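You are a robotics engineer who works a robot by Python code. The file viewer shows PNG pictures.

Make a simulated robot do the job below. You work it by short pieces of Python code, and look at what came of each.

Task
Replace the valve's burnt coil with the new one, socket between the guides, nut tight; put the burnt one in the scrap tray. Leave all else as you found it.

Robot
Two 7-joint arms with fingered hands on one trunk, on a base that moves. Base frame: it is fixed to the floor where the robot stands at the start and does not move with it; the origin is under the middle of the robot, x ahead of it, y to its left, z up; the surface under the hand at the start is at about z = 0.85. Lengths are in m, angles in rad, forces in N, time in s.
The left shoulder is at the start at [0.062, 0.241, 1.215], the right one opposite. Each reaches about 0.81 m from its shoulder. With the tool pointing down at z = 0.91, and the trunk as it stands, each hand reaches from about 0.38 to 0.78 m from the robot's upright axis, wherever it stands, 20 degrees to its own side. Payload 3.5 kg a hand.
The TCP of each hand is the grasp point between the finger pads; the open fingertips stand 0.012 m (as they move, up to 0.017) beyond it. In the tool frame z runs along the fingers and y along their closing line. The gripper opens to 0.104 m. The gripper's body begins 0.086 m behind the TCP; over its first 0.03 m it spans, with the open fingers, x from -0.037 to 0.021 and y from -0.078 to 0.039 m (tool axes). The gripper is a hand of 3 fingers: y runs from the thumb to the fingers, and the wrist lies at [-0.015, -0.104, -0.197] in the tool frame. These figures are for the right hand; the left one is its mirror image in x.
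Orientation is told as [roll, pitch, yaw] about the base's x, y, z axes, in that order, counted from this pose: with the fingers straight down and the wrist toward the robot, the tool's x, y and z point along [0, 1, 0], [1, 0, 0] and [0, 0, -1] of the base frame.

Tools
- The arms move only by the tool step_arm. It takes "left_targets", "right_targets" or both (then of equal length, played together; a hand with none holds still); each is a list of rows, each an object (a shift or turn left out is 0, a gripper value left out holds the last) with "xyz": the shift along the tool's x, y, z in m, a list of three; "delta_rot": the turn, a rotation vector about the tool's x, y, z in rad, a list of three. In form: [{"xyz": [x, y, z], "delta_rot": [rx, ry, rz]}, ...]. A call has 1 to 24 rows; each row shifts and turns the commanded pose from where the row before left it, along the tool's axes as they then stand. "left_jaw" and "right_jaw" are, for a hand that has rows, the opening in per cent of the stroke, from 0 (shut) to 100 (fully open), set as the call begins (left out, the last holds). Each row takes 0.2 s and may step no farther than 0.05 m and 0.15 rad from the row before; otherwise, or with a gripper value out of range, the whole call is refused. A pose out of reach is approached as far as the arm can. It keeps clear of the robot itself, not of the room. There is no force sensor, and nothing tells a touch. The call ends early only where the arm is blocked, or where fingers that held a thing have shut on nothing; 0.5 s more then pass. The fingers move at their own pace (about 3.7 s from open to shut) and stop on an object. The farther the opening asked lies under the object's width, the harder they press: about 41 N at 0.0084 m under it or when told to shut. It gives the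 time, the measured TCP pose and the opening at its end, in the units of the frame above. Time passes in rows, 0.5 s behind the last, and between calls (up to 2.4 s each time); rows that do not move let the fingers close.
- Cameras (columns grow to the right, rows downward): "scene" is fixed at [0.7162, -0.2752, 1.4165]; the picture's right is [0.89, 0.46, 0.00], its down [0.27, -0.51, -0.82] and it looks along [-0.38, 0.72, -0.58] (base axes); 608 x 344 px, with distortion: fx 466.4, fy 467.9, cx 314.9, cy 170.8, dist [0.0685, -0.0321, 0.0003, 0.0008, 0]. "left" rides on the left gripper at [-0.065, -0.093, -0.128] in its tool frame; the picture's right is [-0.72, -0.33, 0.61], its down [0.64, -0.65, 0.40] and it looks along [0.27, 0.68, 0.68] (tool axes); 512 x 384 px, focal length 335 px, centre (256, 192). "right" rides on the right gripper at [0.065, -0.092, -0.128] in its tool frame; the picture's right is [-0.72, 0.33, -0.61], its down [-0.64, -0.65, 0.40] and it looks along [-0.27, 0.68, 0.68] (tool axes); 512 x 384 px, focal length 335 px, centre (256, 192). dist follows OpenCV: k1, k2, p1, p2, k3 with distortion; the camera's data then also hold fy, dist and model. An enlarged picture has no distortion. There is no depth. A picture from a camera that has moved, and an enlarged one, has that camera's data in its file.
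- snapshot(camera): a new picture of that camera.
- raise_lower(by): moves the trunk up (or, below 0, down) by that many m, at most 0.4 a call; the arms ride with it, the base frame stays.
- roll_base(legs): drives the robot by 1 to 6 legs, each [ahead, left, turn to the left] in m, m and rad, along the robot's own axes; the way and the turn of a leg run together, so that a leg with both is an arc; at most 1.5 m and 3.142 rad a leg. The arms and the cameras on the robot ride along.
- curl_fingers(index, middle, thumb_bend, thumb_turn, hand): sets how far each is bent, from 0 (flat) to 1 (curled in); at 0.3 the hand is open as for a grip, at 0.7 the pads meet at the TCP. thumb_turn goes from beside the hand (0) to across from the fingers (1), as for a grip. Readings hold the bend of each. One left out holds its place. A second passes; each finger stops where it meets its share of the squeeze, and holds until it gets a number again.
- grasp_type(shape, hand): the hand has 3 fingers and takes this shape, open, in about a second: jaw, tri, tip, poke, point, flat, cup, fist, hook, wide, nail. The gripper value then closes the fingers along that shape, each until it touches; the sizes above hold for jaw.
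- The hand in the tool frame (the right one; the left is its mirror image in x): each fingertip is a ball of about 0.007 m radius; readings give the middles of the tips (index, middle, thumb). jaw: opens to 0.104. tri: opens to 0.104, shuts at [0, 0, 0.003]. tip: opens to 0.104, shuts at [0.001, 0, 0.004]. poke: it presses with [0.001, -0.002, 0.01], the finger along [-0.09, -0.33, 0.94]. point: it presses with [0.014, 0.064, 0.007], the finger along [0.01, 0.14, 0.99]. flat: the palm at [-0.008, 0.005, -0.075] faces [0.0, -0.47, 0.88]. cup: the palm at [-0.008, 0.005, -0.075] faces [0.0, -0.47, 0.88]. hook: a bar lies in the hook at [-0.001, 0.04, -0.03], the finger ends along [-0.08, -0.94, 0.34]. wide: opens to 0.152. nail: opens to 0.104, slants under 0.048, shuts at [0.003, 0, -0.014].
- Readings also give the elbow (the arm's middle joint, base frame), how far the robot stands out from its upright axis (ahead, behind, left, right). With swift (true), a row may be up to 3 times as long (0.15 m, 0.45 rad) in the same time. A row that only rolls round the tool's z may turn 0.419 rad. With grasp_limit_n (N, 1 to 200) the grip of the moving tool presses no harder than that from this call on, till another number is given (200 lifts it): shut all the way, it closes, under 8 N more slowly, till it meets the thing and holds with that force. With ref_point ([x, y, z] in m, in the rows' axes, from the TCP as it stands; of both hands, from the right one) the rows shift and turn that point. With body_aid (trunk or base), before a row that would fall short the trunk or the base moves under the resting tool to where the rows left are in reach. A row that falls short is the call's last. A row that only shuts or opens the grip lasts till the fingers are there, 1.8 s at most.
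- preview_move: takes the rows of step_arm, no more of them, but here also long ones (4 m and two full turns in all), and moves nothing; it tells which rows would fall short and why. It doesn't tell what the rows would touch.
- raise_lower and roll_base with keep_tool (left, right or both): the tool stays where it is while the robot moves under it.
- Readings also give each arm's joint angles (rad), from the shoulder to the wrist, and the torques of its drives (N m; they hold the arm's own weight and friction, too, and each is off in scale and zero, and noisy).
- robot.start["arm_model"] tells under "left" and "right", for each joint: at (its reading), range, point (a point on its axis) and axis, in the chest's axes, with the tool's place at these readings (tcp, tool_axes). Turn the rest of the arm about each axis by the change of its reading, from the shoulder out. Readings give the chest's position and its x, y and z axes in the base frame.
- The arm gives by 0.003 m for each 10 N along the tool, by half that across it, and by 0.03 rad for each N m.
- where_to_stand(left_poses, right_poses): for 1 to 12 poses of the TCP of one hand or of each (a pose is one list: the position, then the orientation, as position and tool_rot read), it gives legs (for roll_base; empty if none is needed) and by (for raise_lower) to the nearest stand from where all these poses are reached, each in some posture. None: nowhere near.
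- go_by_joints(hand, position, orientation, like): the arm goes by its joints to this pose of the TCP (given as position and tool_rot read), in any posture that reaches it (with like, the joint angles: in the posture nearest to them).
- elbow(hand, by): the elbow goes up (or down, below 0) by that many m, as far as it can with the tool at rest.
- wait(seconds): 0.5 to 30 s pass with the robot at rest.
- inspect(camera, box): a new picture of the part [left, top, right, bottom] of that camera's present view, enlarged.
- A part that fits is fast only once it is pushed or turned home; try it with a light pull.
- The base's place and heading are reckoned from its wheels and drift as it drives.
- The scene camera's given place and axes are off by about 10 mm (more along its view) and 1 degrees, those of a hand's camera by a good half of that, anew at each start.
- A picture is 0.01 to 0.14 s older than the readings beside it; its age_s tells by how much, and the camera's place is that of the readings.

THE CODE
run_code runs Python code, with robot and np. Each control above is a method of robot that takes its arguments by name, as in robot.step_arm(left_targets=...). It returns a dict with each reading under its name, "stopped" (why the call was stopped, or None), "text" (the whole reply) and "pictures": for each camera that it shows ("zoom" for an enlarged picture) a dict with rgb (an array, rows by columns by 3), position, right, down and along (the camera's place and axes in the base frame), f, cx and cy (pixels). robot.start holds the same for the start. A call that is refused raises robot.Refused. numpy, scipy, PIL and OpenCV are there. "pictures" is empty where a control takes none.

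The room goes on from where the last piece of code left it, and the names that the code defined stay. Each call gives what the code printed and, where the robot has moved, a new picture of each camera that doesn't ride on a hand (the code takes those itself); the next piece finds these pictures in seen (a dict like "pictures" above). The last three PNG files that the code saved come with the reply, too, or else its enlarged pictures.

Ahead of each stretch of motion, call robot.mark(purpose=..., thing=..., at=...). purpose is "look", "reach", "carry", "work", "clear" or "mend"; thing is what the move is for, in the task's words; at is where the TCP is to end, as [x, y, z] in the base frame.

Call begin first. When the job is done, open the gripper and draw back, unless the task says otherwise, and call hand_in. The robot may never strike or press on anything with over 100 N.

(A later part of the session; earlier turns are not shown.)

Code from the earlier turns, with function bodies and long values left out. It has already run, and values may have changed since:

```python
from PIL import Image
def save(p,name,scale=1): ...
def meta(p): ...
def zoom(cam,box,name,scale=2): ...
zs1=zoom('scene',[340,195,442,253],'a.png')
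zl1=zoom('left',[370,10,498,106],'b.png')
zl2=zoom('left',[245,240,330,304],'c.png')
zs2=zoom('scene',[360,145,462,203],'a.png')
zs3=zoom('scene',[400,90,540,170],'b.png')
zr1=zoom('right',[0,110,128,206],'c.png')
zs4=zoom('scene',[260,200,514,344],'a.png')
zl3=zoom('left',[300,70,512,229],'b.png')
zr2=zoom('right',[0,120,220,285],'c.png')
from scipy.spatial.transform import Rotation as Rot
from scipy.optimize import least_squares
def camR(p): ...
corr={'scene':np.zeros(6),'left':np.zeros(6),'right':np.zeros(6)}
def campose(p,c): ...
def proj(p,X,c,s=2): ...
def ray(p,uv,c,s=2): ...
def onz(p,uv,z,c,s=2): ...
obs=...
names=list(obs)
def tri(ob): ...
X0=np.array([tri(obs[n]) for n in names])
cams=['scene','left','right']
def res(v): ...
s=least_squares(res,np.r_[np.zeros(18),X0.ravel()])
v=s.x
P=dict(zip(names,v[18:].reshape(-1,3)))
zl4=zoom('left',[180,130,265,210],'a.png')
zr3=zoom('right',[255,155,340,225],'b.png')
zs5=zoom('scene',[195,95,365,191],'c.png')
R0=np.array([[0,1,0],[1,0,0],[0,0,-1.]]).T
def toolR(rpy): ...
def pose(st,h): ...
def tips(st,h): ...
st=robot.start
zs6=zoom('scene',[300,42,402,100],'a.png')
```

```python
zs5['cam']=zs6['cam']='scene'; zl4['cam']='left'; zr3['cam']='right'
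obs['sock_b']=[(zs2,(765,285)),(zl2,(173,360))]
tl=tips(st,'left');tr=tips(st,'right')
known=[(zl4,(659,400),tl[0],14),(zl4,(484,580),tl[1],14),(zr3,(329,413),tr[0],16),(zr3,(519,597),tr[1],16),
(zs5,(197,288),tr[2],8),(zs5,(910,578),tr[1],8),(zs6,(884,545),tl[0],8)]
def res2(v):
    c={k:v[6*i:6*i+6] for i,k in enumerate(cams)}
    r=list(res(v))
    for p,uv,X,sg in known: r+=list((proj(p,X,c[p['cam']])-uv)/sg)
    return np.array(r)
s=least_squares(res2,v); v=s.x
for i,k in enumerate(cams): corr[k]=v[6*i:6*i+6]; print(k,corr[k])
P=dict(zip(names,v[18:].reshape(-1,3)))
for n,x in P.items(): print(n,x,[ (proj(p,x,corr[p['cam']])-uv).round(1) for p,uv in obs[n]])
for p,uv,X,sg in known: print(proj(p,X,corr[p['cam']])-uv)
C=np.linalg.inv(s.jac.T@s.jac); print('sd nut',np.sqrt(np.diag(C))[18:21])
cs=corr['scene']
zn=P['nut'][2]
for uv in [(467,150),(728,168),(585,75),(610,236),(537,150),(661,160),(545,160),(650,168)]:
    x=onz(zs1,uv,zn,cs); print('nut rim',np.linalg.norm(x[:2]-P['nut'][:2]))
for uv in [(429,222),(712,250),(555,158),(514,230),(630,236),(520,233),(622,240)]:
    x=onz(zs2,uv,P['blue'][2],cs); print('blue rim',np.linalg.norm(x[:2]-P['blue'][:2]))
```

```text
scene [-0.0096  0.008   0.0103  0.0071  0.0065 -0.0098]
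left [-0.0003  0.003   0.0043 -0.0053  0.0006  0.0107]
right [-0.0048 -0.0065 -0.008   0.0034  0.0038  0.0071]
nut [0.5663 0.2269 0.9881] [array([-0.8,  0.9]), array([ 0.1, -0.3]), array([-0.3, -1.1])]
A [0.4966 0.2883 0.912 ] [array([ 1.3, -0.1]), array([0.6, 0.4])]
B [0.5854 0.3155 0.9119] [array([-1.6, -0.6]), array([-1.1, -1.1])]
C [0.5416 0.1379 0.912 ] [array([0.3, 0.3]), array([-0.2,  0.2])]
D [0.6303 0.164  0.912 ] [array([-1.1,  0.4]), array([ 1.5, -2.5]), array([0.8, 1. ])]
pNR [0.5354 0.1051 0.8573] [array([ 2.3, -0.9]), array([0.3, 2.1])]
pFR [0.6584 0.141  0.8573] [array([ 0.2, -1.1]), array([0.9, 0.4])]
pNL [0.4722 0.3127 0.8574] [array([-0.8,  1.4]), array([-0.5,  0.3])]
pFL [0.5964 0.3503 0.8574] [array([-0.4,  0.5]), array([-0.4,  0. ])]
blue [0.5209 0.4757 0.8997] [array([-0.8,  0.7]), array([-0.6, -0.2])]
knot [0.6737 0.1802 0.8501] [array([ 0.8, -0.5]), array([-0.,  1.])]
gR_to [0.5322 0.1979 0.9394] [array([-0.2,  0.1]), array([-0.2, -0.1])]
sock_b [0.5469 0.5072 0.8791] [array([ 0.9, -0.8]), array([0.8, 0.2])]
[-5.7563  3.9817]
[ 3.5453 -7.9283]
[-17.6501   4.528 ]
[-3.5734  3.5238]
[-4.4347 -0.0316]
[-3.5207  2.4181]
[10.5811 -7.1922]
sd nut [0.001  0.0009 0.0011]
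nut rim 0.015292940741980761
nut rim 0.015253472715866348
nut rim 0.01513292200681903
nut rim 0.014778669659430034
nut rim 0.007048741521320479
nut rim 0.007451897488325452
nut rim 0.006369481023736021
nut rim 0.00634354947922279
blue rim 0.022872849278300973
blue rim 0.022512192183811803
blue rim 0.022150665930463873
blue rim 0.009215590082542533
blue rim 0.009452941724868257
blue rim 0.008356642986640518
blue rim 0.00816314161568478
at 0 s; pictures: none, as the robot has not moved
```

```python
from PIL import ImageDraw
def circ(c,r,z,n=72):
    t=np.linspace(0,2*np.pi,n+1); return np.c_[c[0]+r*np.cos(t),c[1]+r*np.sin(t),np.full(n+1,z)]
def overlay(p,curves,name,s=2,col=(0,255,0)):
    im=Image.fromarray(np.asarray(p['rgb']).astype(np.uint8)); im=im.resize((im.width*s,im.height*s),Image.LANCZOS)
    im=im.point(lambda x:int(255*(x/255)**0.7))
    d=ImageDraw.Draw(im)
    for c in curves:
        uv=np.atleast_2d(proj(p,c,corr[p['cam']],s))
        if len(uv)==1: u,w=uv[0]; d.line([(u-6,w),(u+6,w)],fill=(255,0,0)); d.line([(u,w-6),(u,w+6)],fill=(255,0,0))
        else: d.line([tuple(q) for q in uv],fill=col,width=1)
    im.save(name)
N=P['nut'][:2].copy(); Bc=P['blue'][:2].copy()
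d=(P['B']-P['A'])+(P['D']-P['C']); print('valve dir',np.degrees(np.arctan2(d[1],d[0])))
d=(P['A']-P['C'])+(P['B']-P['D']); print('valve dir',np.degrees(np.arctan2(d[1],d[0]))-90, (P['A']+P['B']+P['C']+P['D'])/4)
va=np.arctan2(d[1],d[0])+np.pi/2
def loc(x,c,a): 
    q=np.array(x[:2])-c; return np.array([q@[np.cos(a),np.sin(a)],q@[-np.sin(a),np.cos(a)],x[2]])
cl=corr['left']
print('socket top near-right',loc(tri([(zs1,(232,385)),(zl1,(762,380))]),N,va))
print('socket top near-left',loc(tri([(zs1,(252,274)),(zl1,(640,550))]),N,va))
for uv in [(557,636),(657,657),(538,661),(638,686),(843,414),(823,442)]: print('guide top',loc(onz(zl1,uv,0.9394,cl),N,va))
for uv in [(882,567),(848,611)]: print('guide bot',loc(onz(zl1,uv,0.912,cl),N,va))
for uv in [(753,205),(773,178),(697,190)]: print('guide bot',loc(onz(zl3,uv,0.912,cl),N,va))
a=onz(zl2,(172,359),0.8795,cl);b=onz(zl2,(175,563),0.8795,cl); m=(a+b)/2; print(a,b,np.linalg.norm(a-b),np.degrees(np.arctan2(*(m[:2]-Bc)[::-1])),np.linalg.norm(m[:2]-Bc),np.degrees(np.arctan2(*(b-a)[1::-1]))-90)
ba=np.arctan2(*(m[:2]-Bc)[::-1])
for uv in [(340,555),(862,618)]: print('tray bottom',onz(zs3,uv,0.85,cs))
for zt in (0.89,0.895,0.9):
  print([onz(zs3,uv,zt,cs) for uv in [(362,428),(903,488),(826,174),(350,127)]])
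overlay(zs1,[circ(N,.0152,.988),circ(N,.0155,.974),circ(N,.0225,.972),circ(N,.0225,.923)],'a.png')
overlay(zl1,[circ(N,.0152,.988),circ(N,.0155,.974),circ(N,.0225,.972),circ(N,.0225,.923)],'b.png')
overlay(zs2,[circ(Bc,.0225,.899),circ(Bc,.0225,.851)],'c.png')
```

```text
valve dir 16.695879453613735
valve dir 16.606032771342072 [0.5635 0.2264 0.912 ]
socket top near-right [0.0397 0.0105 0.9541]
socket top near-left [ 0.0398 -0.0109  0.9536]
guide top [ 0.029  -0.0146  0.9394]
guide top [ 0.0408 -0.0143  0.9394]
guide top [ 0.029  -0.018   0.9394]
guide top [ 0.0411 -0.0181  0.9394]
guide top [0.041  0.0181 0.9394]
guide top [0.0411 0.0144 0.9394]
guide bot [0.0408 0.0183 0.912 ]
guide bot [0.0407 0.0121 0.912 ]
guide bot [ 0.0406 -0.0177  0.912 ]
guide bot [ 0.0405 -0.0113  0.912 ]
guide bot [ 0.029  -0.0178  0.912 ]
[0.5469 0.5071 0.8795] [0.5272 0.516  0.8795] 0.02162717915904875 65.7957172794384 0.039370454832515646 65.57537981075359
tray bottom [0.5481 0.6205 0.85  ]
tray bottom [0.6704 0.6546 0.85  ]
[array([0.5483, 0.6159, 0.89  ]), array([0.6715, 0.6514, 0.89  ]), array([0.6243, 0.8127, 0.89  ]), array([0.501 , 0.7769, 0.89  ])]
[array([0.5499, 0.6072, 0.895 ]), array([0.6718, 0.6424, 0.895 ]), array([0.6251, 0.8021, 0.895 ]), array([0.503 , 0.7666, 0.895 ])]
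[array([0.5514, 0.5985, 0.9   ]), array([0.6722, 0.6334, 0.9   ]), array([0.6259, 0.7915, 0.9   ]), array([0.505 , 0.7564, 0.9   ])]
at 0 s; pictures: a.png, b.png, c.png
```

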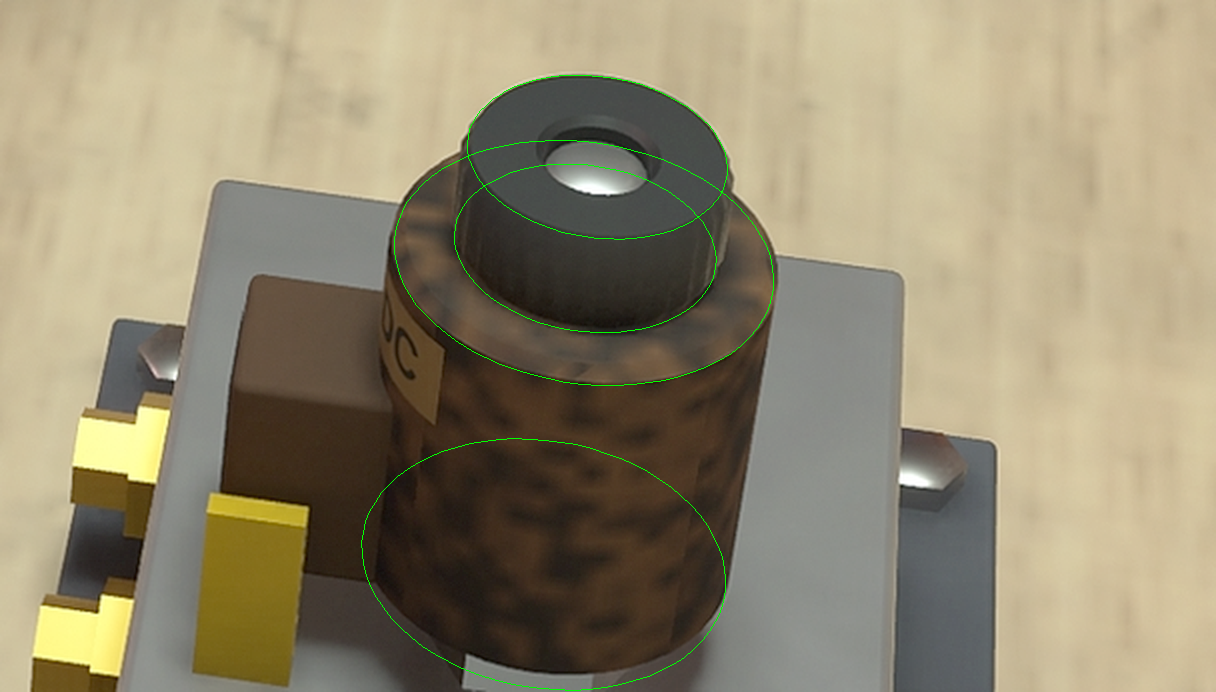

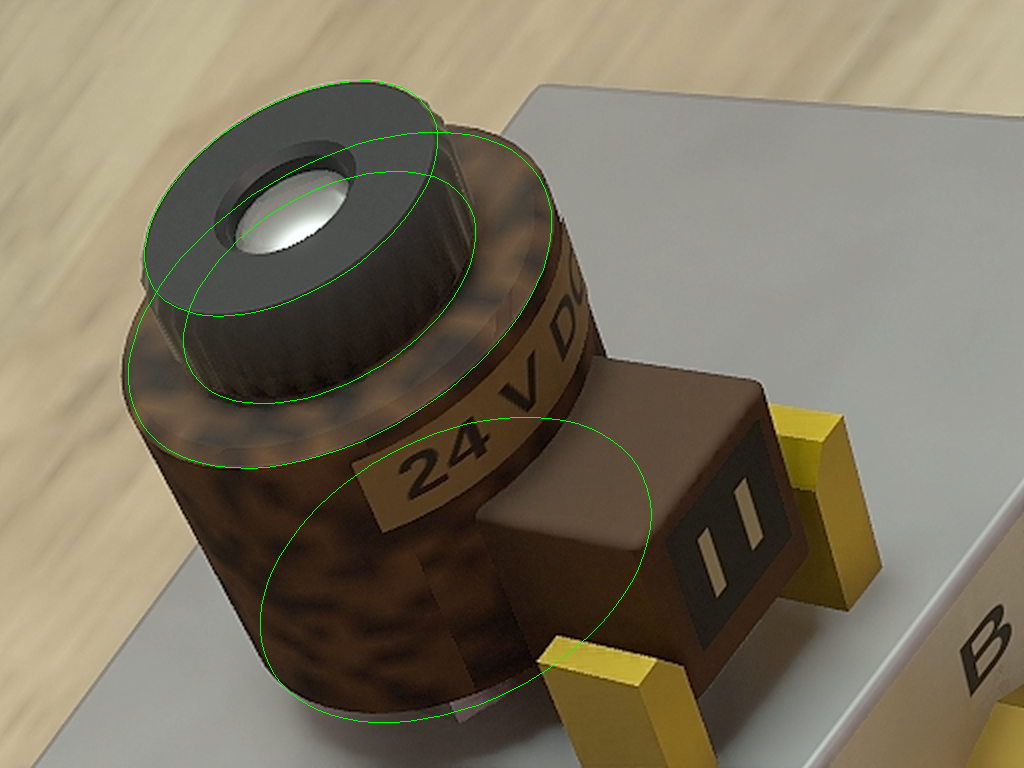

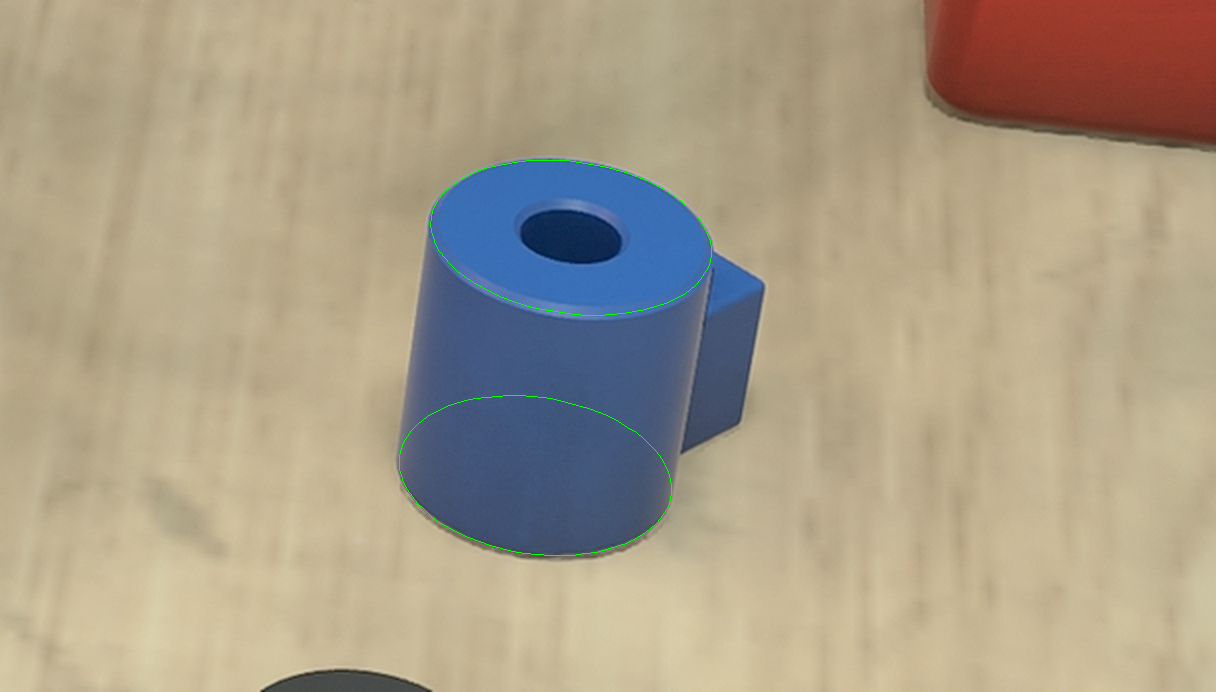

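```python
print('edge',onz(zs4,(160,0),.85,cs),onz(zs4,(0,425),.85,cs),onz(zs6,(408,595),.85,cs))
def yawR(y): return toolR([0,0,y])
def rows_between(p0,Ra,wps):
    rows=[]
    for p1,Rb in wps:
        rows.append({'xyz':(Ra.T@(np.array(p1)-p0)).tolist(),'delta_rot':Rot.from_matrix(Ra.T@Rb).as_rotvec().tolist()})
        p0,Ra=np.array(p1),Rb
    return rows
p,R=pose(st,'right')
wp=[([0.5,-0.1,0.985],yawR(0))]+[([0.5,-0.1,0.985],yawR(np.radians(a))) for a in range(15,271,15)]
r=robot.preview_move(right_targets=rows_between(p,R,wp)); print(r)
wp=[([0.5,-0.1,0.985],yawR(0))]+[([0.5,-0.1,0.985],yawR(np.radians(-a))) for a in range(15,271,15)]
r=robot.preview_move(right_targets=rows_between(p,R,wp)); print(r['text'])
```

```text
edge [0.3481 0.3298 0.85  ] [0.4119 0.1174 0.85  ] [0.2111 0.7941 0.85  ]
{'stopped': None, 'text': 'right hand would fall short: row 16, 17, 18, 19 (row 16: joint 6, 7 at its end (1 is at the shoulder); short by 0.002 m and 0.07 rad; another posture of the arm reaches the last pose; with body_aid the robot looks for a place from which the rows are in reach)\nright fingertips at the last pose, as now bent (base frame): [[0.507, -0.158, 0.982], [0.49, -0.159, 0.981], [0.501, -0.041, 0.983]]', 'right hand would fall short': 'row 16, 17, 18, 19 (row 16: joint 6, 7 at its end (1 is at the shoulder); short by 0.002 m and 0.07 rad; another posture of the arm reaches the last pose; with body_aid the robot looks for a place from which the rows are in reach)', 'right fingertips at the last pose, as now bent (base frame)': [[0.507, -0.158, 0.982], [0.49, -0.159, 0.981], [0.501, -0.041, 0.983]], 'pictures': {}}
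right hand would fall short: row 11, 12, 13, 14, 15, 16, 17, 18, 19 (row 11: joint 3, 7 at its end (1 is at the shoulder); short by 0.001 m and 0.279 rad; another posture of the arm reaches the last pose; with body_aid the robot looks for a place from which the rows are in reach)
right fingertips at the last pose, as now bent (base frame): [[0.495, -0.042, 0.982], [0.512, -0.041, 0.981], [0.501, -0.159, 0.983]]
at 0 s; pictures: scene
```

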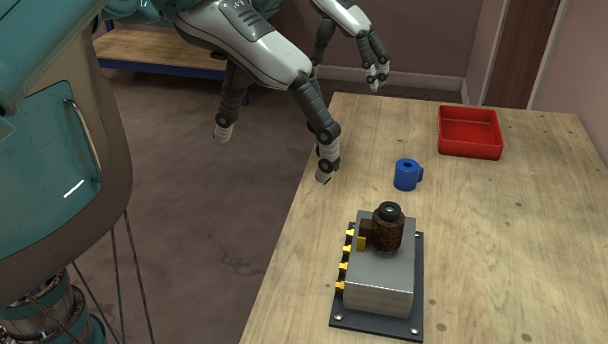

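```python
def short(r): 
    t=r['text'].split('\n')[0]; return t[:230]
hd=np.radians(16.6)
Rz=lambda a:np.array([[np.cos(a),-np.sin(a)],[np.sin(a),np.cos(a)]])
T=np.array([0.586,0.714])
for sh in [(0.08,0.17),(0.10,0.17),(0.10,0.20),(0.12,0.18)]:
    f=lambda q,z:np.r_[Rz(-hd)@q-np.array(sh),z]
    print('---',sh,f(N,0),f(Bc,0),f(T,0))
    p,R=pose(st,'right')
    angs=list(range(-120,211,15))
    wp=[(f(N,1.04),yawR(np.radians(-120)))]+[(f(N,.986),yawR(np.radians(a))) for a in angs]
    print('R',short(robot.preview_move(right_targets=rows_between(p,R,wp))))
    p,R=pose(st,'left')
    for y0,y1 in [(-60,-150),(-90,-176),(-50,-131)]:
        Y=lambda a:yawR(np.radians(a))
        wp=[(f(N,1.03),Y(y0)),(f(N,.96),Y(y0)),(f(N,1.05),Y(y0)),(f(T,.97),Y(-30)),(f(T,.89),Y(-30)),(f(T,.96),Y(-30)),(f(Bc,.96),Y(y1)),(f(Bc,.89),Y(y1)),(f(Bc,1.0),Y(y1+20)),(f(N,1.05),Y(y1+131)),(f(N,.96),Y(y1+131))]
        print('L',y0,y1,short(robot.preview_move(left_targets=rows_between(p,R,wp))))
```

```text
--- (0.08, 0.17) [ 0.5275 -0.1143  0.    ] [0.5551 0.137  0.    ] [0.6856 0.3468 0.    ]
R right hand would fall short: row 22, 23, 24 (row 22: joint 6 at its end (1 is at the shoulder); short by 0.001 m and 0.244 rad; another posture of the arm reaches the last pose; with body_aid the robot looks for a place from which
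L -60 -150 left hand would fall short: row 1, 2, 3, 4, 7, 8, 9, 10, 11 (row 1: the arm would meet the other arm; short by 0.14 m and 0.279 rad; another posture of the arm reaches the last pose; with body_aid the robot looks for a place from 
L -90 -176 left hand would fall short: row 1, 2, 3, 4, 7, 8, 9, 10, 11 (row 1: the arm would meet the other arm; short by 0.124 m and 0.367 rad; another posture of the arm reaches the last pose; with body_aid the robot looks for a place from
L -50 -131 left hand would fall short: row 1, 2, 3, 4, 8, 10, 11 (row 1: the arm would meet the other arm; short by 0.144 m and 0.244 rad; another posture of the arm reaches the last pose; with body_aid the robot looks for a place from which
--- (0.1, 0.17) [ 0.5075 -0.1143  0.    ] [0.5351 0.137  0.    ] [0.6656 0.3468 0.    ]
R every row is in reach
L -60 -150 left hand would fall short: row 1, 2, 3, 4, 8, 10, 11 (row 1: the arm would meet the other arm; short by 0.133 m and 0.279 rad; another posture of the arm reaches the last pose; with body_aid the robot looks for a place from which
L -90 -176 left hand would fall short: row 1, 2, 3, 4, 7, 8, 9, 10, 11 (row 1: the arm would meet the other arm; short by 0.126 m and 0.384 rad; another posture of the arm reaches the last pose; with body_aid the robot looks for a place from
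L -50 -131 left hand would fall short: row 1, 2, 3, 4, 10, 11 (row 1: the arm would meet the other arm; short by 0.134 m and 0.227 rad; another posture of the arm reaches the last pose; with body_aid the robot looks for a place from which th
--- (0.1, 0.2) [ 0.5075 -0.1443  0.    ] [0.5351 0.107  0.    ] [0.6656 0.3168 0.    ]
R every row is in reach
L -60 -150 left hand would fall short: row 1, 2, 3, 4, 8, 10, 11 (row 1: the arm would meet the other arm; short by 0.162 m and 0.314 rad; another posture of the arm reaches the last pose; with body_aid the robot looks for a place from which
L -90 -176 left hand would fall short: row 1, 2, 3, 4, 7, 8, 9, 10, 11 (row 1: the arm would meet the other arm; short by 0.159 m and 0.471 rad; another posture of the arm reaches the last pose; with body_aid the robot looks for a place from
L -50 -131 left hand would fall short: row 1, 2, 3, 4, 10, 11 (row 1: the arm would meet the other arm; short by 0.161 m and 0.262 rad; another posture of the arm reaches the last pose; with body_aid the robot looks for a place from which th
--- (0.12, 0.18) [ 0.4875 -0.1243  0.    ] [0.5151 0.127  0.    ] [0.6456 0.3368 0.    ]
R every row is in reach
L -60 -150 left hand would fall short: row 1, 2, 3, 4, 10, 11 (row 1: the arm would meet the other arm; short by 0.13 m and 0.262 rad; another posture of the arm reaches the last pose; with body_aid the robot looks for a place from which the
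L -90 -176 left hand would fall short: row 1, 2, 3, 4, 10, 11 (row 1: the arm would meet the other arm; short by 0.133 m and 0.401 rad; another posture of the arm reaches the last pose; with body_aid the robot looks for a place from which th
L -50 -131 left hand would fall short: row 1, 2, 3, 4, 10, 11 (row 1: the arm would meet the other arm; short by 0.126 m and 0.209 rad; another posture of the arm reaches the last pose; with body_aid the robot looks for a place from which th
at 0 s; pictures: scene
```

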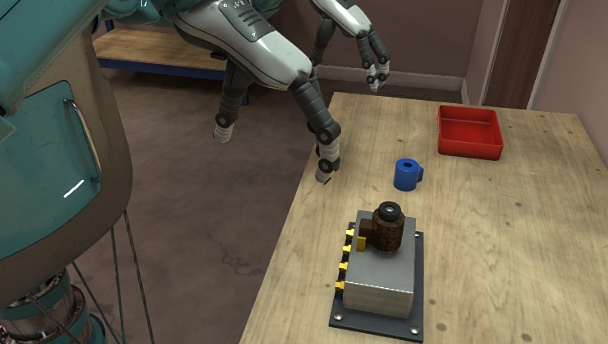

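```python
Y=lambda a:yawR(np.radians(a))
for sh in [(0.11,0.15),(0.11,0.17),(0.12,0.16)]:
    f=lambda q,z:np.r_[Rz(-hd)@q-np.array(sh),z]
    print('---',sh,f(N,0),f(Bc,0),f(T,0))
    pr,Rr=pose(st,'right')
    wp=[(f(N,1.04),Y(-120))]+[(f(N,.986),Y(a)) for a in range(-120,211,15)]
    print('R',short(robot.preview_move(right_targets=rows_between(pr,Rr,wp))))
    p,R=pose(st,'left')
    for y0,y1 in [(-60,-150),(-90,-176),(-50,-131)]:
        wp=[(p,R),(f(N,1.03),Y(y0)),(f(N,.96),Y(y0)),(f(N,1.05),Y(y0)),(f(T,.97),Y(-30)),(f(T,.89),Y(-30)),(f(T,.96),Y(-30)),(f(Bc,.96),Y(y1)),(f(Bc,.89),Y(y1)),(f(Bc,1.0),Y(y1+20)),(f(N,1.05),Y(y1+131)),(f(N,.96),Y(y1+131))]
        wr=[([0.47,-0.33,1.06],Y(30))]*len(wp)
        print('L',y0,y1,short(robot.preview_move(left_targets=rows_between(p,R,wp),right_targets=rows_between(pr,Rr,wr))))
```

```text
--- (0.11, 0.15) [ 0.4975 -0.0943  0.    ] [0.5251 0.157  0.    ] [0.6556 0.3668 0.    ]
R every row is in reach
L -60 -150 every row is in reach
L -90 -176 left hand would fall short: row 8, 9 (row 8: the arm is stretched; short by 0.091 m and 0.96 rad; the last pose is in reach with the trunk moved by -0.05 m; with body_aid the robot looks for a place from which the rows are in reac
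L -50 -131 every row is in reach
--- (0.11, 0.17) [ 0.4975 -0.1143  0.    ] [0.5251 0.137  0.    ] [0.6556 0.3468 0.    ]
R every row is in reach
L -60 -150 every row is in reach
L -90 -176 left hand would fall short: row 8, 9 (row 8: the arm is stretched; short by 0.077 m and 0.803 rad; another posture of the arm reaches the last pose; with body_aid the robot looks for a place from which the rows are in reach)
L -50 -131 every row is in reach
--- (0.12, 0.16) [ 0.4875 -0.1043  0.    ] [0.5151 0.147  0.    ] [0.6456 0.3568 0.    ]
R every row is in reach
L -60 -150 every row is in reach
L -90 -176 every row is in reach
L -50 -131 every row is in reach
at 0 s; pictures: scene
```

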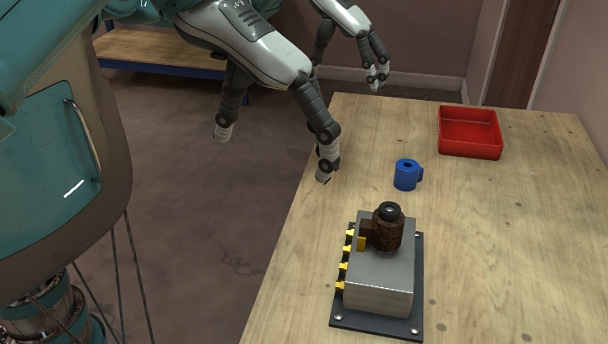

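```python
z=zoom('scene',[0,170,304,344],'a.png')
poses_r=[list(np.r_[N,.986])+[0,0,float(np.radians(a)+hd)] for a in (-110,-45,0,90,160)]
poses_l=[list(np.r_[N,.96])+[0,0,-0.5],list(np.r_[T,.89])+[0,0,0],list(np.r_[Bc,.89])+[0,0,-2.1]]
print(robot.where_to_stand(left_poses=poses_l,right_poses=poses_r)['text'])
print(robot.start['text'])
```

```text
a.png {'position': array([ 0.7162, -0.2752,  1.4165]), 'right': array([0.8855, 0.4645, 0.    ]), 'down': array([ 0.2674, -0.5097, -0.8177]), 'along': array([-0.3799,  0.7241, -0.5756]), 'f': 937.8, 'cx': 624.4, 'cy': 1.6, 'age_s': 0.025} (346, 608, 3)
legs: [[0.15, 0.225, 0.0], [0.0, 0.0, 0.262]]
by: 0.0
clock: 0.0
left_position: [0.4139, 0.391, 1.0893]
left_tool_rot: [0.001, -0.001, -0.001]
left_opening: 0.1034
left_shape: jaw
left_bend: [0.3, 0.3, 0.3, 0.97]
left_fingertips: [[-0.0058, 0.0581, 0.0028], [0.0108, 0.0594, 0.0046], [-0.0002, -0.0594, 0.0019]]
left_joint angles: [0.394, 1.166, 0.253, 2.238, 1.187, -1.693, 0.517]
left_joint torques: [6.34, 7.49, 4.22, 1.16, -0.19, 0.7, 0.18]
left_elbow: [0.119, 0.5204, 1.1161]
right_position: [0.4976, 0.0392, 1.1681]
right_tool_rot: [0.0, 0.0, 0.0]
right_opening: 0.1033
right_shape: jaw
right_bend: [0.3, 0.3, 0.3, 0.97]
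right_fingertips: [[0.0065, 0.0577, 0.0035], [-0.0113, 0.0588, 0.0044], [0.0002, -0.0588, 0.0016]]
right_joint angles: [1.724, 0.028, -1.103, 1.576, 0.913, -1.937, 1.272]
right_joint torques: [13.0, -0.01, 5.79, 0.8, -0.45, 0.27, 0.08]
right_elbow: [0.3625, -0.2228, 1.2401]
trunk travel left (down, up): [-0.312, 0.442]
robot x, y, heading: [-0.0024, 0.0009, -0.007]
stands out: [0.574, 0.24, 0.596, 0.305]
chest position: [0.042, 0.0004, 1.2183]
chest axes: [[0.993, 0.0, -0.118], [0.0, 1.0, 0.0], [0.118, 0.0, 0.993]]
at 0 s; pictures: scene, a.png
```

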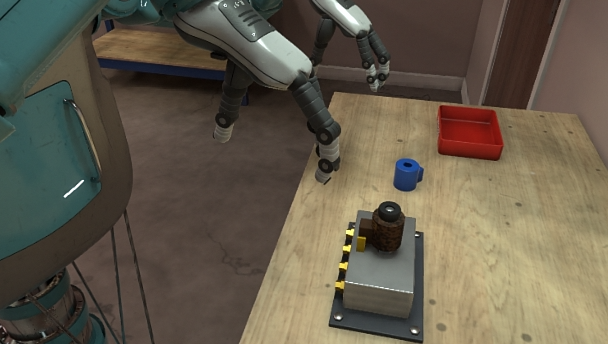

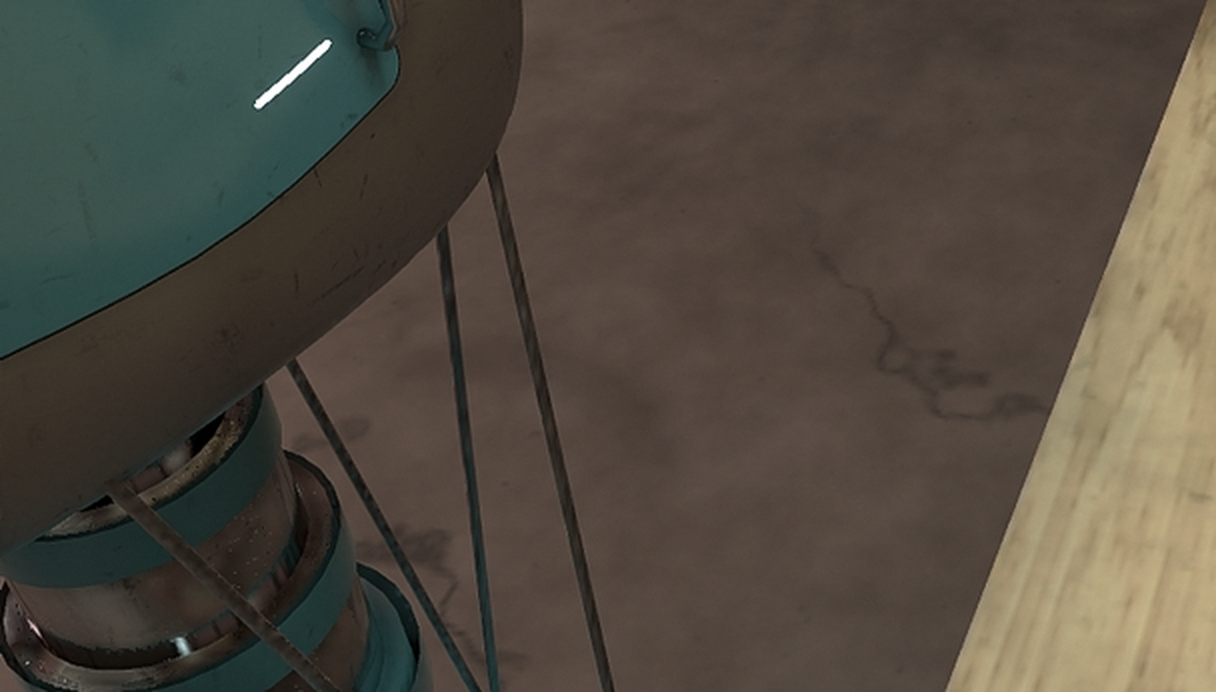

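```python
ref_tiles=[]
for box in [(300,90,452,176),(440,90,592,176),(260,170,412,256),(400,170,552,256),(240,256,392,342),(390,256,542,342)]:
    z=robot.inspect(camera='scene',box=list(box))['pictures']['zoom']; z['cam']='scene'; ref_tiles.append(z)
goal=Rz(hd)@np.array([0.11,0.16])
al=Rz(-hd/2)@goal/np.sinc(hd/2/np.pi)
end=goal+Rz(hd)@np.array(st['right_position'][:2])
robot.mark(purpose='reach',thing='nut',at=[float(end[0]),float(end[1]),1.168])
st=robot.roll_base(legs=[[float(al[0]),float(al[1]),float(hd)]])
print(st['text'])
def snap(cam,name,s=2):
    p=robot.snapshot(camera=cam)['pictures'][cam]; p['cam']=cam; save(p,name,s); return p
def zoom(cam,box,name=None,scale=2):
    z=robot.inspect(camera=cam,box=[int(round(b)) for b in box])['pictures']['zoom']; z['cam']=cam
    if name: save(z,name,scale)
    return z
pl=snap('left','l.png'); pr_=snap('right','r.png')
```

```text
clock: 1.9
left_position: [0.3415, 0.6813, 1.0885]
left_tool_rot: [0.0, 0.001, 0.294]
left_opening: 0.1034
left_shape: jaw
left_bend: [0.3, 0.3, 0.3, 0.97]
left_fingertips: [[-0.0058, 0.0581, 0.0028], [0.0108, 0.0594, 0.0046], [-0.0002, -0.0594, 0.0019]]
left_joint angles: [0.394, 1.166, 0.253, 2.238, 1.187, -1.693, 0.517]
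left_joint torques: [7.0, 8.07, 4.31, 0.93, -0.14, 0.7, 0.16]
left_elbow: [0.021, 0.7172, 1.1135]
right_position: [0.5247, 0.3686, 1.1684]
right_tool_rot: [0.0, 0.0, 0.294]
right_opening: 0.1038
right_shape: jaw
right_bend: [0.3, 0.3, 0.3, 0.97]
right_fingertips: [[0.0065, 0.0577, 0.0035], [-0.0113, 0.0588, 0.0044], [0.0002, -0.0588, 0.0016]]
right_joint angles: [1.724, 0.028, -1.103, 1.576, 0.913, -1.936, 1.272]
right_joint torques: [12.34, -0.31, 5.68, 0.36, -0.46, 0.28, 0.13]
right_elbow: [0.4695, 0.0779, 1.2386]
trunk travel left (down, up): [-0.312, 0.442]
robot x, y, heading: [0.0566, 0.1873, 0.292]
stands out: [0.575, 0.24, 0.596, 0.304]
chest position: [0.1005, 0.1986, 1.2181]
chest axes: [[0.9507, 0.2866, -0.1183], [-0.2887, 0.9574, -0.0006], [0.1131, 0.0347, 0.993]]
at 2 s; pictures: scene, l.png, r.png
```

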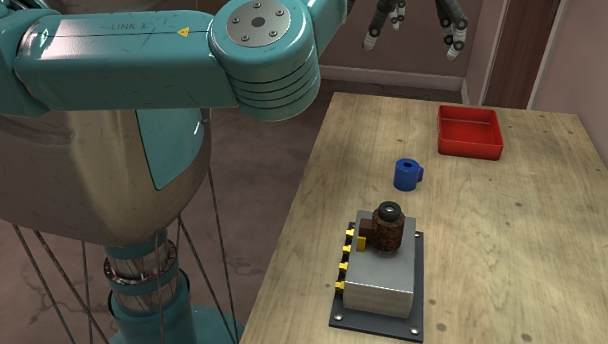

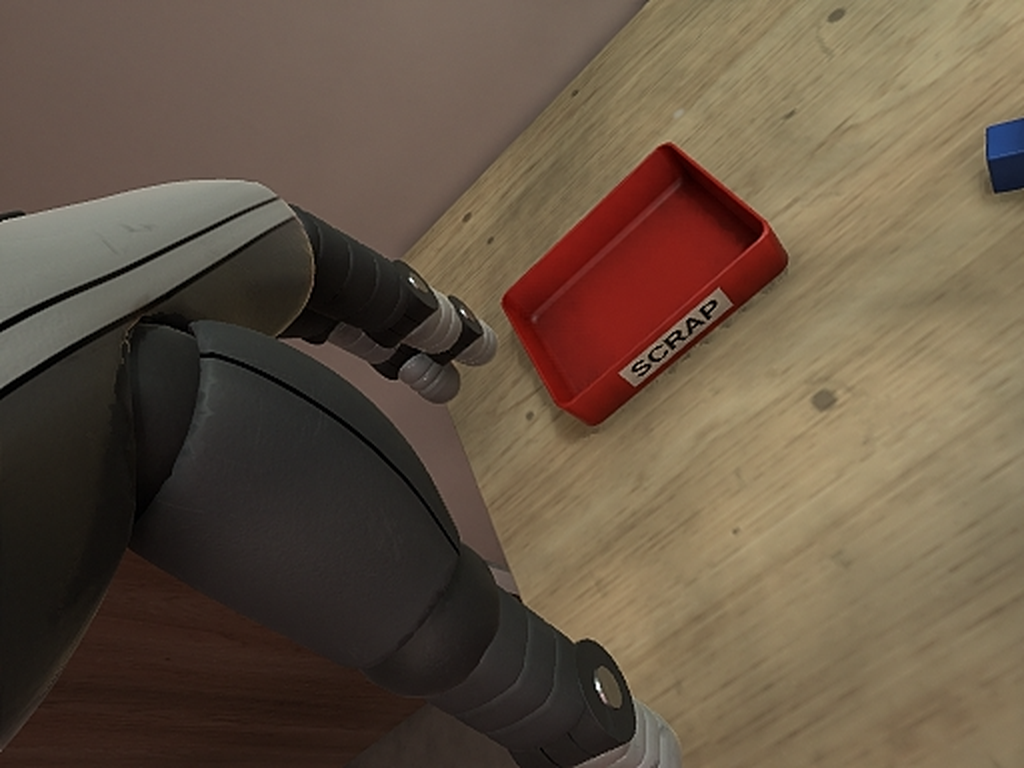

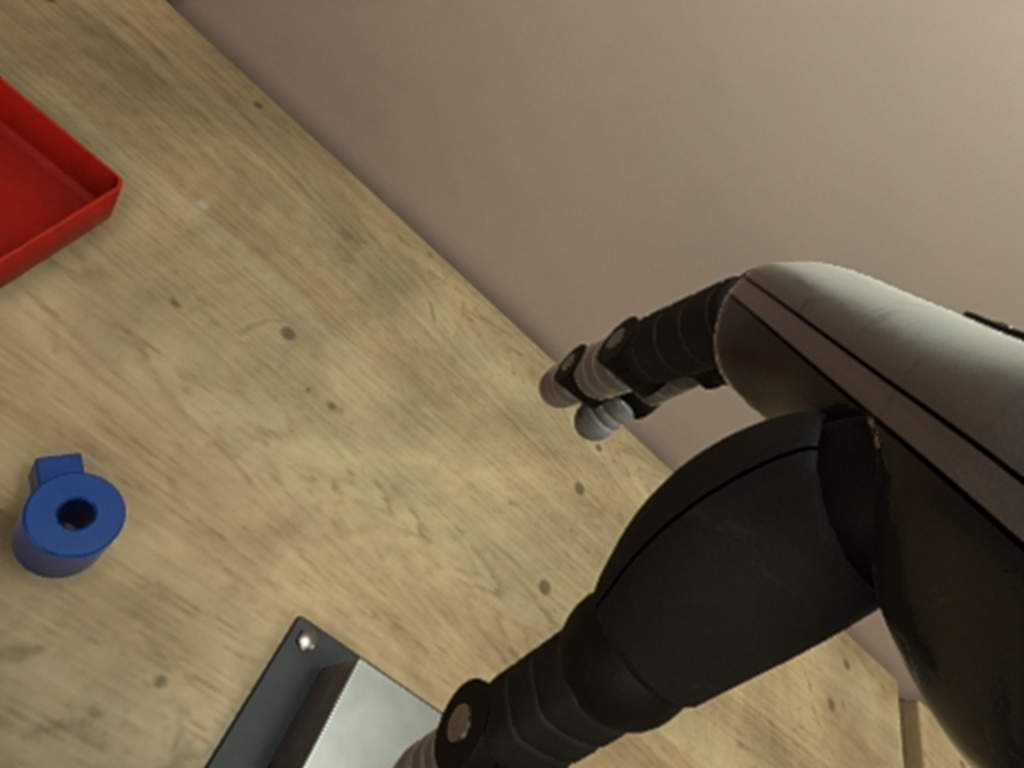

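```python
def zoomat(cam,X,w,name=None,curves=None):
    p=robot.snapshot(camera=cam)['pictures'][cam]
    u,v_=proj(p,np.array(X),corr[cam],1); H,W=p['rgb'].shape[:2]; h=w*H/W
    l=min(max(u-w/2,0),W-w); t=min(max(v_-h/2,0),H-h)
    z=zoom(cam,[l,t,l+w,t+h],name if curves is None else None)
    if curves is not None: overlay(z,curves,name)
    return z
za=zoomat('right',P['blue'],100,'a.png',[circ(Bc,.0225,.899),P['blue'],P['sock_b']])
zb=zoomat('right',P['pFL'],100,'b.png',[P['pFL'],P['B']])
zc=zoomat('scene',tips(st,'right').mean(0),150,'c.png',list(tips(st,'right')))
```

```text
at 2 s; pictures: a.png, b.png, c.png
```

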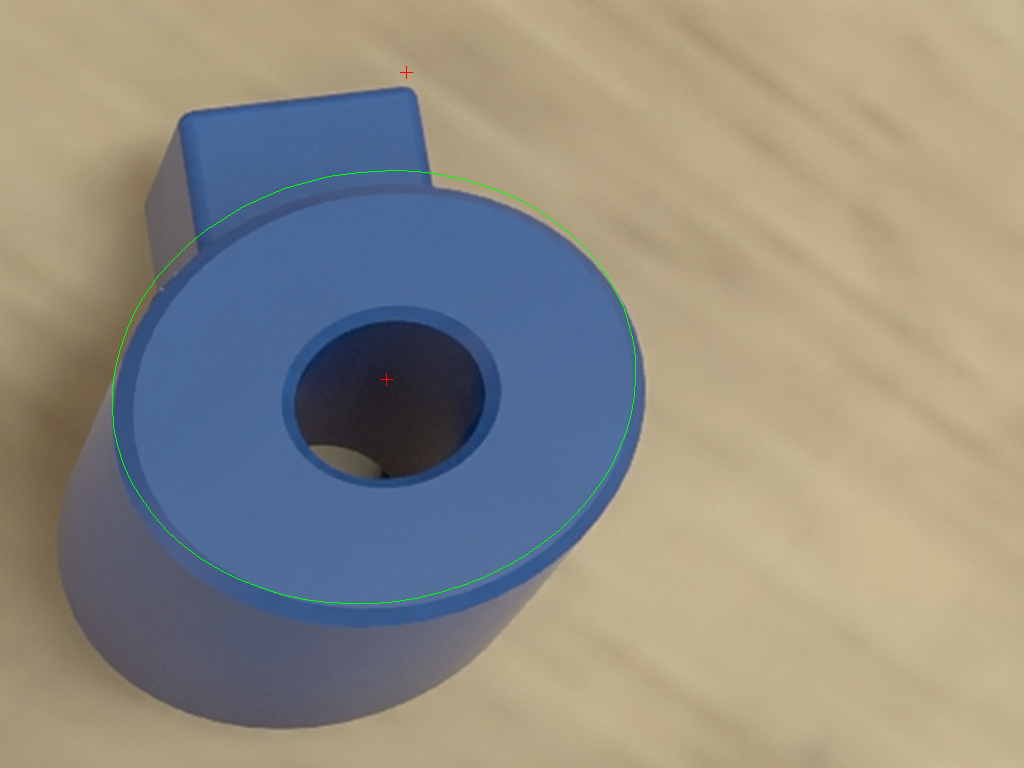

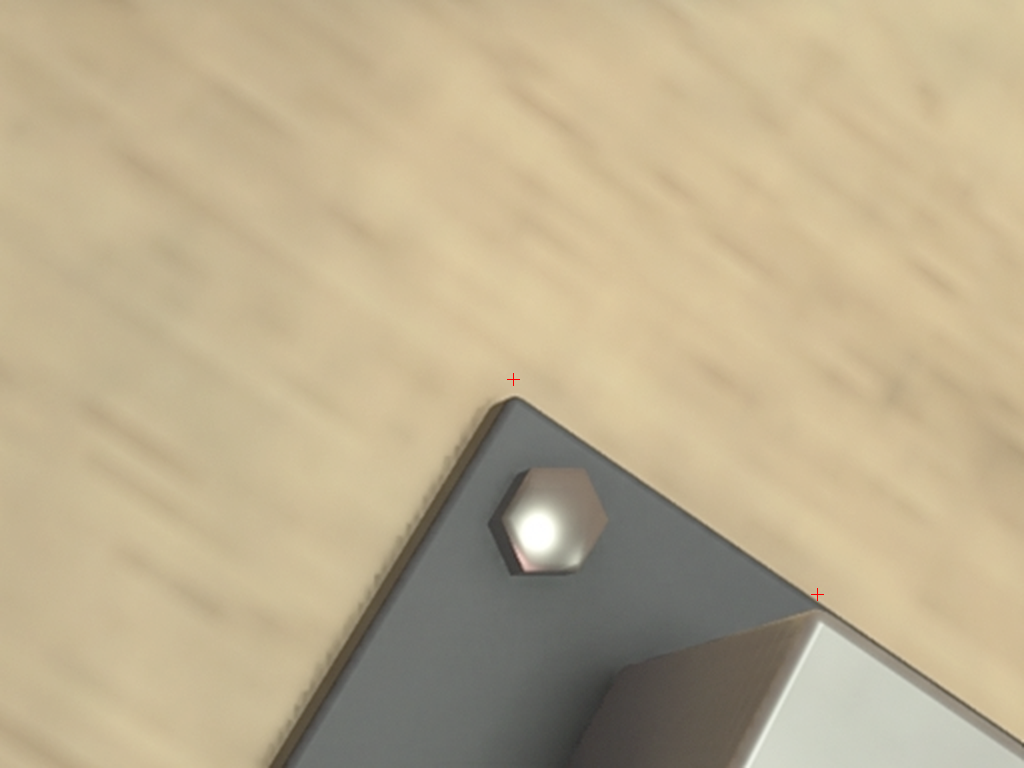

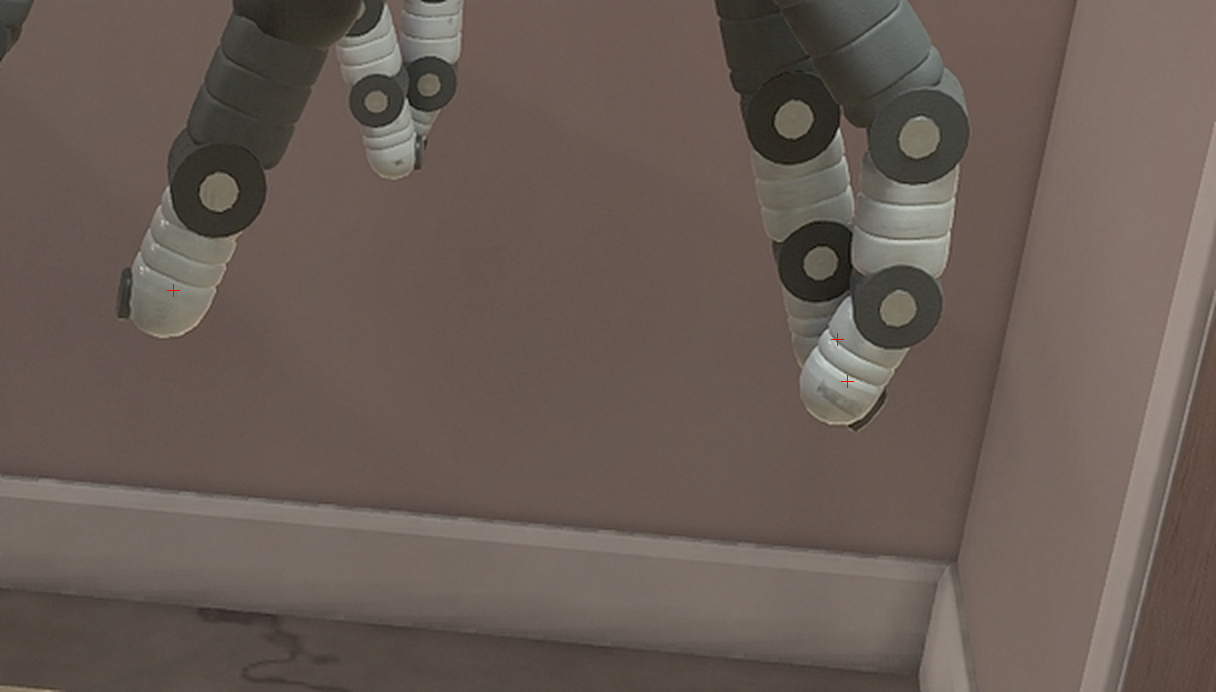

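```python
st_after_roll=st
cmd={h:[np.array(st[h+'_position']),float(np.degrees(st[h+'_tool_rot'][2])),toolR([0,0,st[h+'_tool_rot'][2]])] for h in ('left','right')}
def ease(n,a=0.25):
    t=(np.arange(n)+.5)/n; w=np.minimum(1,np.minimum(t,1-t)/a+0.15); return np.cumsum(w)/w.sum()
def bez(pts,m=200):
    t=np.linspace(0,1,m)[:,None]; Q=[np.array(q,float)[None] for q in pts]
    while len(Q)>1: Q=[(1-t)*a+t*b for a,b in zip(Q[:-1],Q[1:])]
    return Q[0]
def sample(curve,vs=0.04,va=7.8,nmin=2,a=0.25):
    d=np.diff(curve,axis=0); c=np.maximum(np.linalg.norm(d[:,:3],axis=1)/vs,np.abs(d[:,3])/va); S=np.r_[0,np.cumsum(c)]
    n=nmin
    while np.diff(np.r_[0,ease(n,a)]).max()*S[-1]>1: n+=1
    s=ease(n,a)*S[-1]
    return np.c_[[np.interp(s,S,curve[:,k]) for k in range(4)]].T
def cur(h): return np.r_[cmd[h][0],cmd[h][1]]
def path(h,*ctrl,**k): return sample(bez([cur(h)]+list(ctrl)),**k)
tilt={'left':np.eye(3),'right':np.eye(3)}
def torows(h,W): return rows_between(cmd[h][0],cmd[h][2],[(w[:3],Y(w[3])@tilt[h]) for w in W])
def rep(h):
    print(h,'cmd',cur(h),'meas',st[h+'_position'],np.degrees(st[h+'_tool_rot']).round(2),'open',st[h+'_opening'],'\n  tips',st[h+'_fingertips'],'\n  q',st[h+'_joint angles'],'tau',st[h+'_joint torques'])
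def prev(**W): 
    r=robot.preview_move(**{h+'_targets':torows(h,w) for h,w in W.items()}); print('preview:',[l[:300] for l in r['text'].split('\n') if 'fingertips' not in l]); return 'fall short' not in r['text']
def go(left=None,right=None,quiet=False,**kw):
    global st
    W={h:np.atleast_2d(w) for h,w in (('left',left),('right',right)) if w is not None}
    st=robot.step_arm(**{h+'_targets':torows(h,w) for h,w in W.items()},**kw)
    for h,w in W.items():
        cmd[h]=[w[-1,:3].copy(),float(w[-1,3]),Y(w[-1,3])@tilt[h]]
        if not quiet: rep(h)
    extra=[k for k in st if k not in robot.start]
    print('t',st['clock'],'stopped',st['stopped'],{k:st[k] for k in extra})
    return st
Nn=N+np.array([-0.0012,-0.001])
W=path('right',np.r_[Nn,1.11,-80],np.r_[Nn,1.015,-100]); print(len(W))
if prev(right=W):
    robot.mark(purpose='reach',thing='nut',at=[float(Nn[0]),float(Nn[1]),0.986])
    go(right=W,right_jaw=52)
    pr_=snap('right','r.png')
    mod=lambda c,dz=0:[circ(c,.0152,.988+dz),circ(c,.0155,.974+dz),np.r_[c,.988+dz]]
    zr5=zoomat('right',np.r_[N,.985],170,'a.png',mod(N)+list(tips(st,'right')))
    zs7=zoomat('scene',np.r_[N,1.0],110,'b.png',mod(N)+list(tips(st,'right')))
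```

```text
19
preview: ['every row is in reach']
right cmd [   0.5651    0.2259    1.015  -100.    ] meas [0.5643, 0.2253, 1.0158] [  -0.11   -0.17 -100.1 ] open 0.0532 
  tips [[0.006, 0.0334, 0.0038], [-0.0119, 0.0338, 0.0028], [0.0003, -0.0349, 0.0032]] 
  q [1.995, -0.016, -2.138, 1.122, 2.032, -1.871, 2.991] tau [13.57, 0.88, 3.96, -1.95, -0.2, -0.48, 0.11]
t 6.1 stopped None {"right joints allow a turn about the tool's z of": [0.175, -2.793]}
at 6 s; pictures: scene, r.png, a.png, b.png
```

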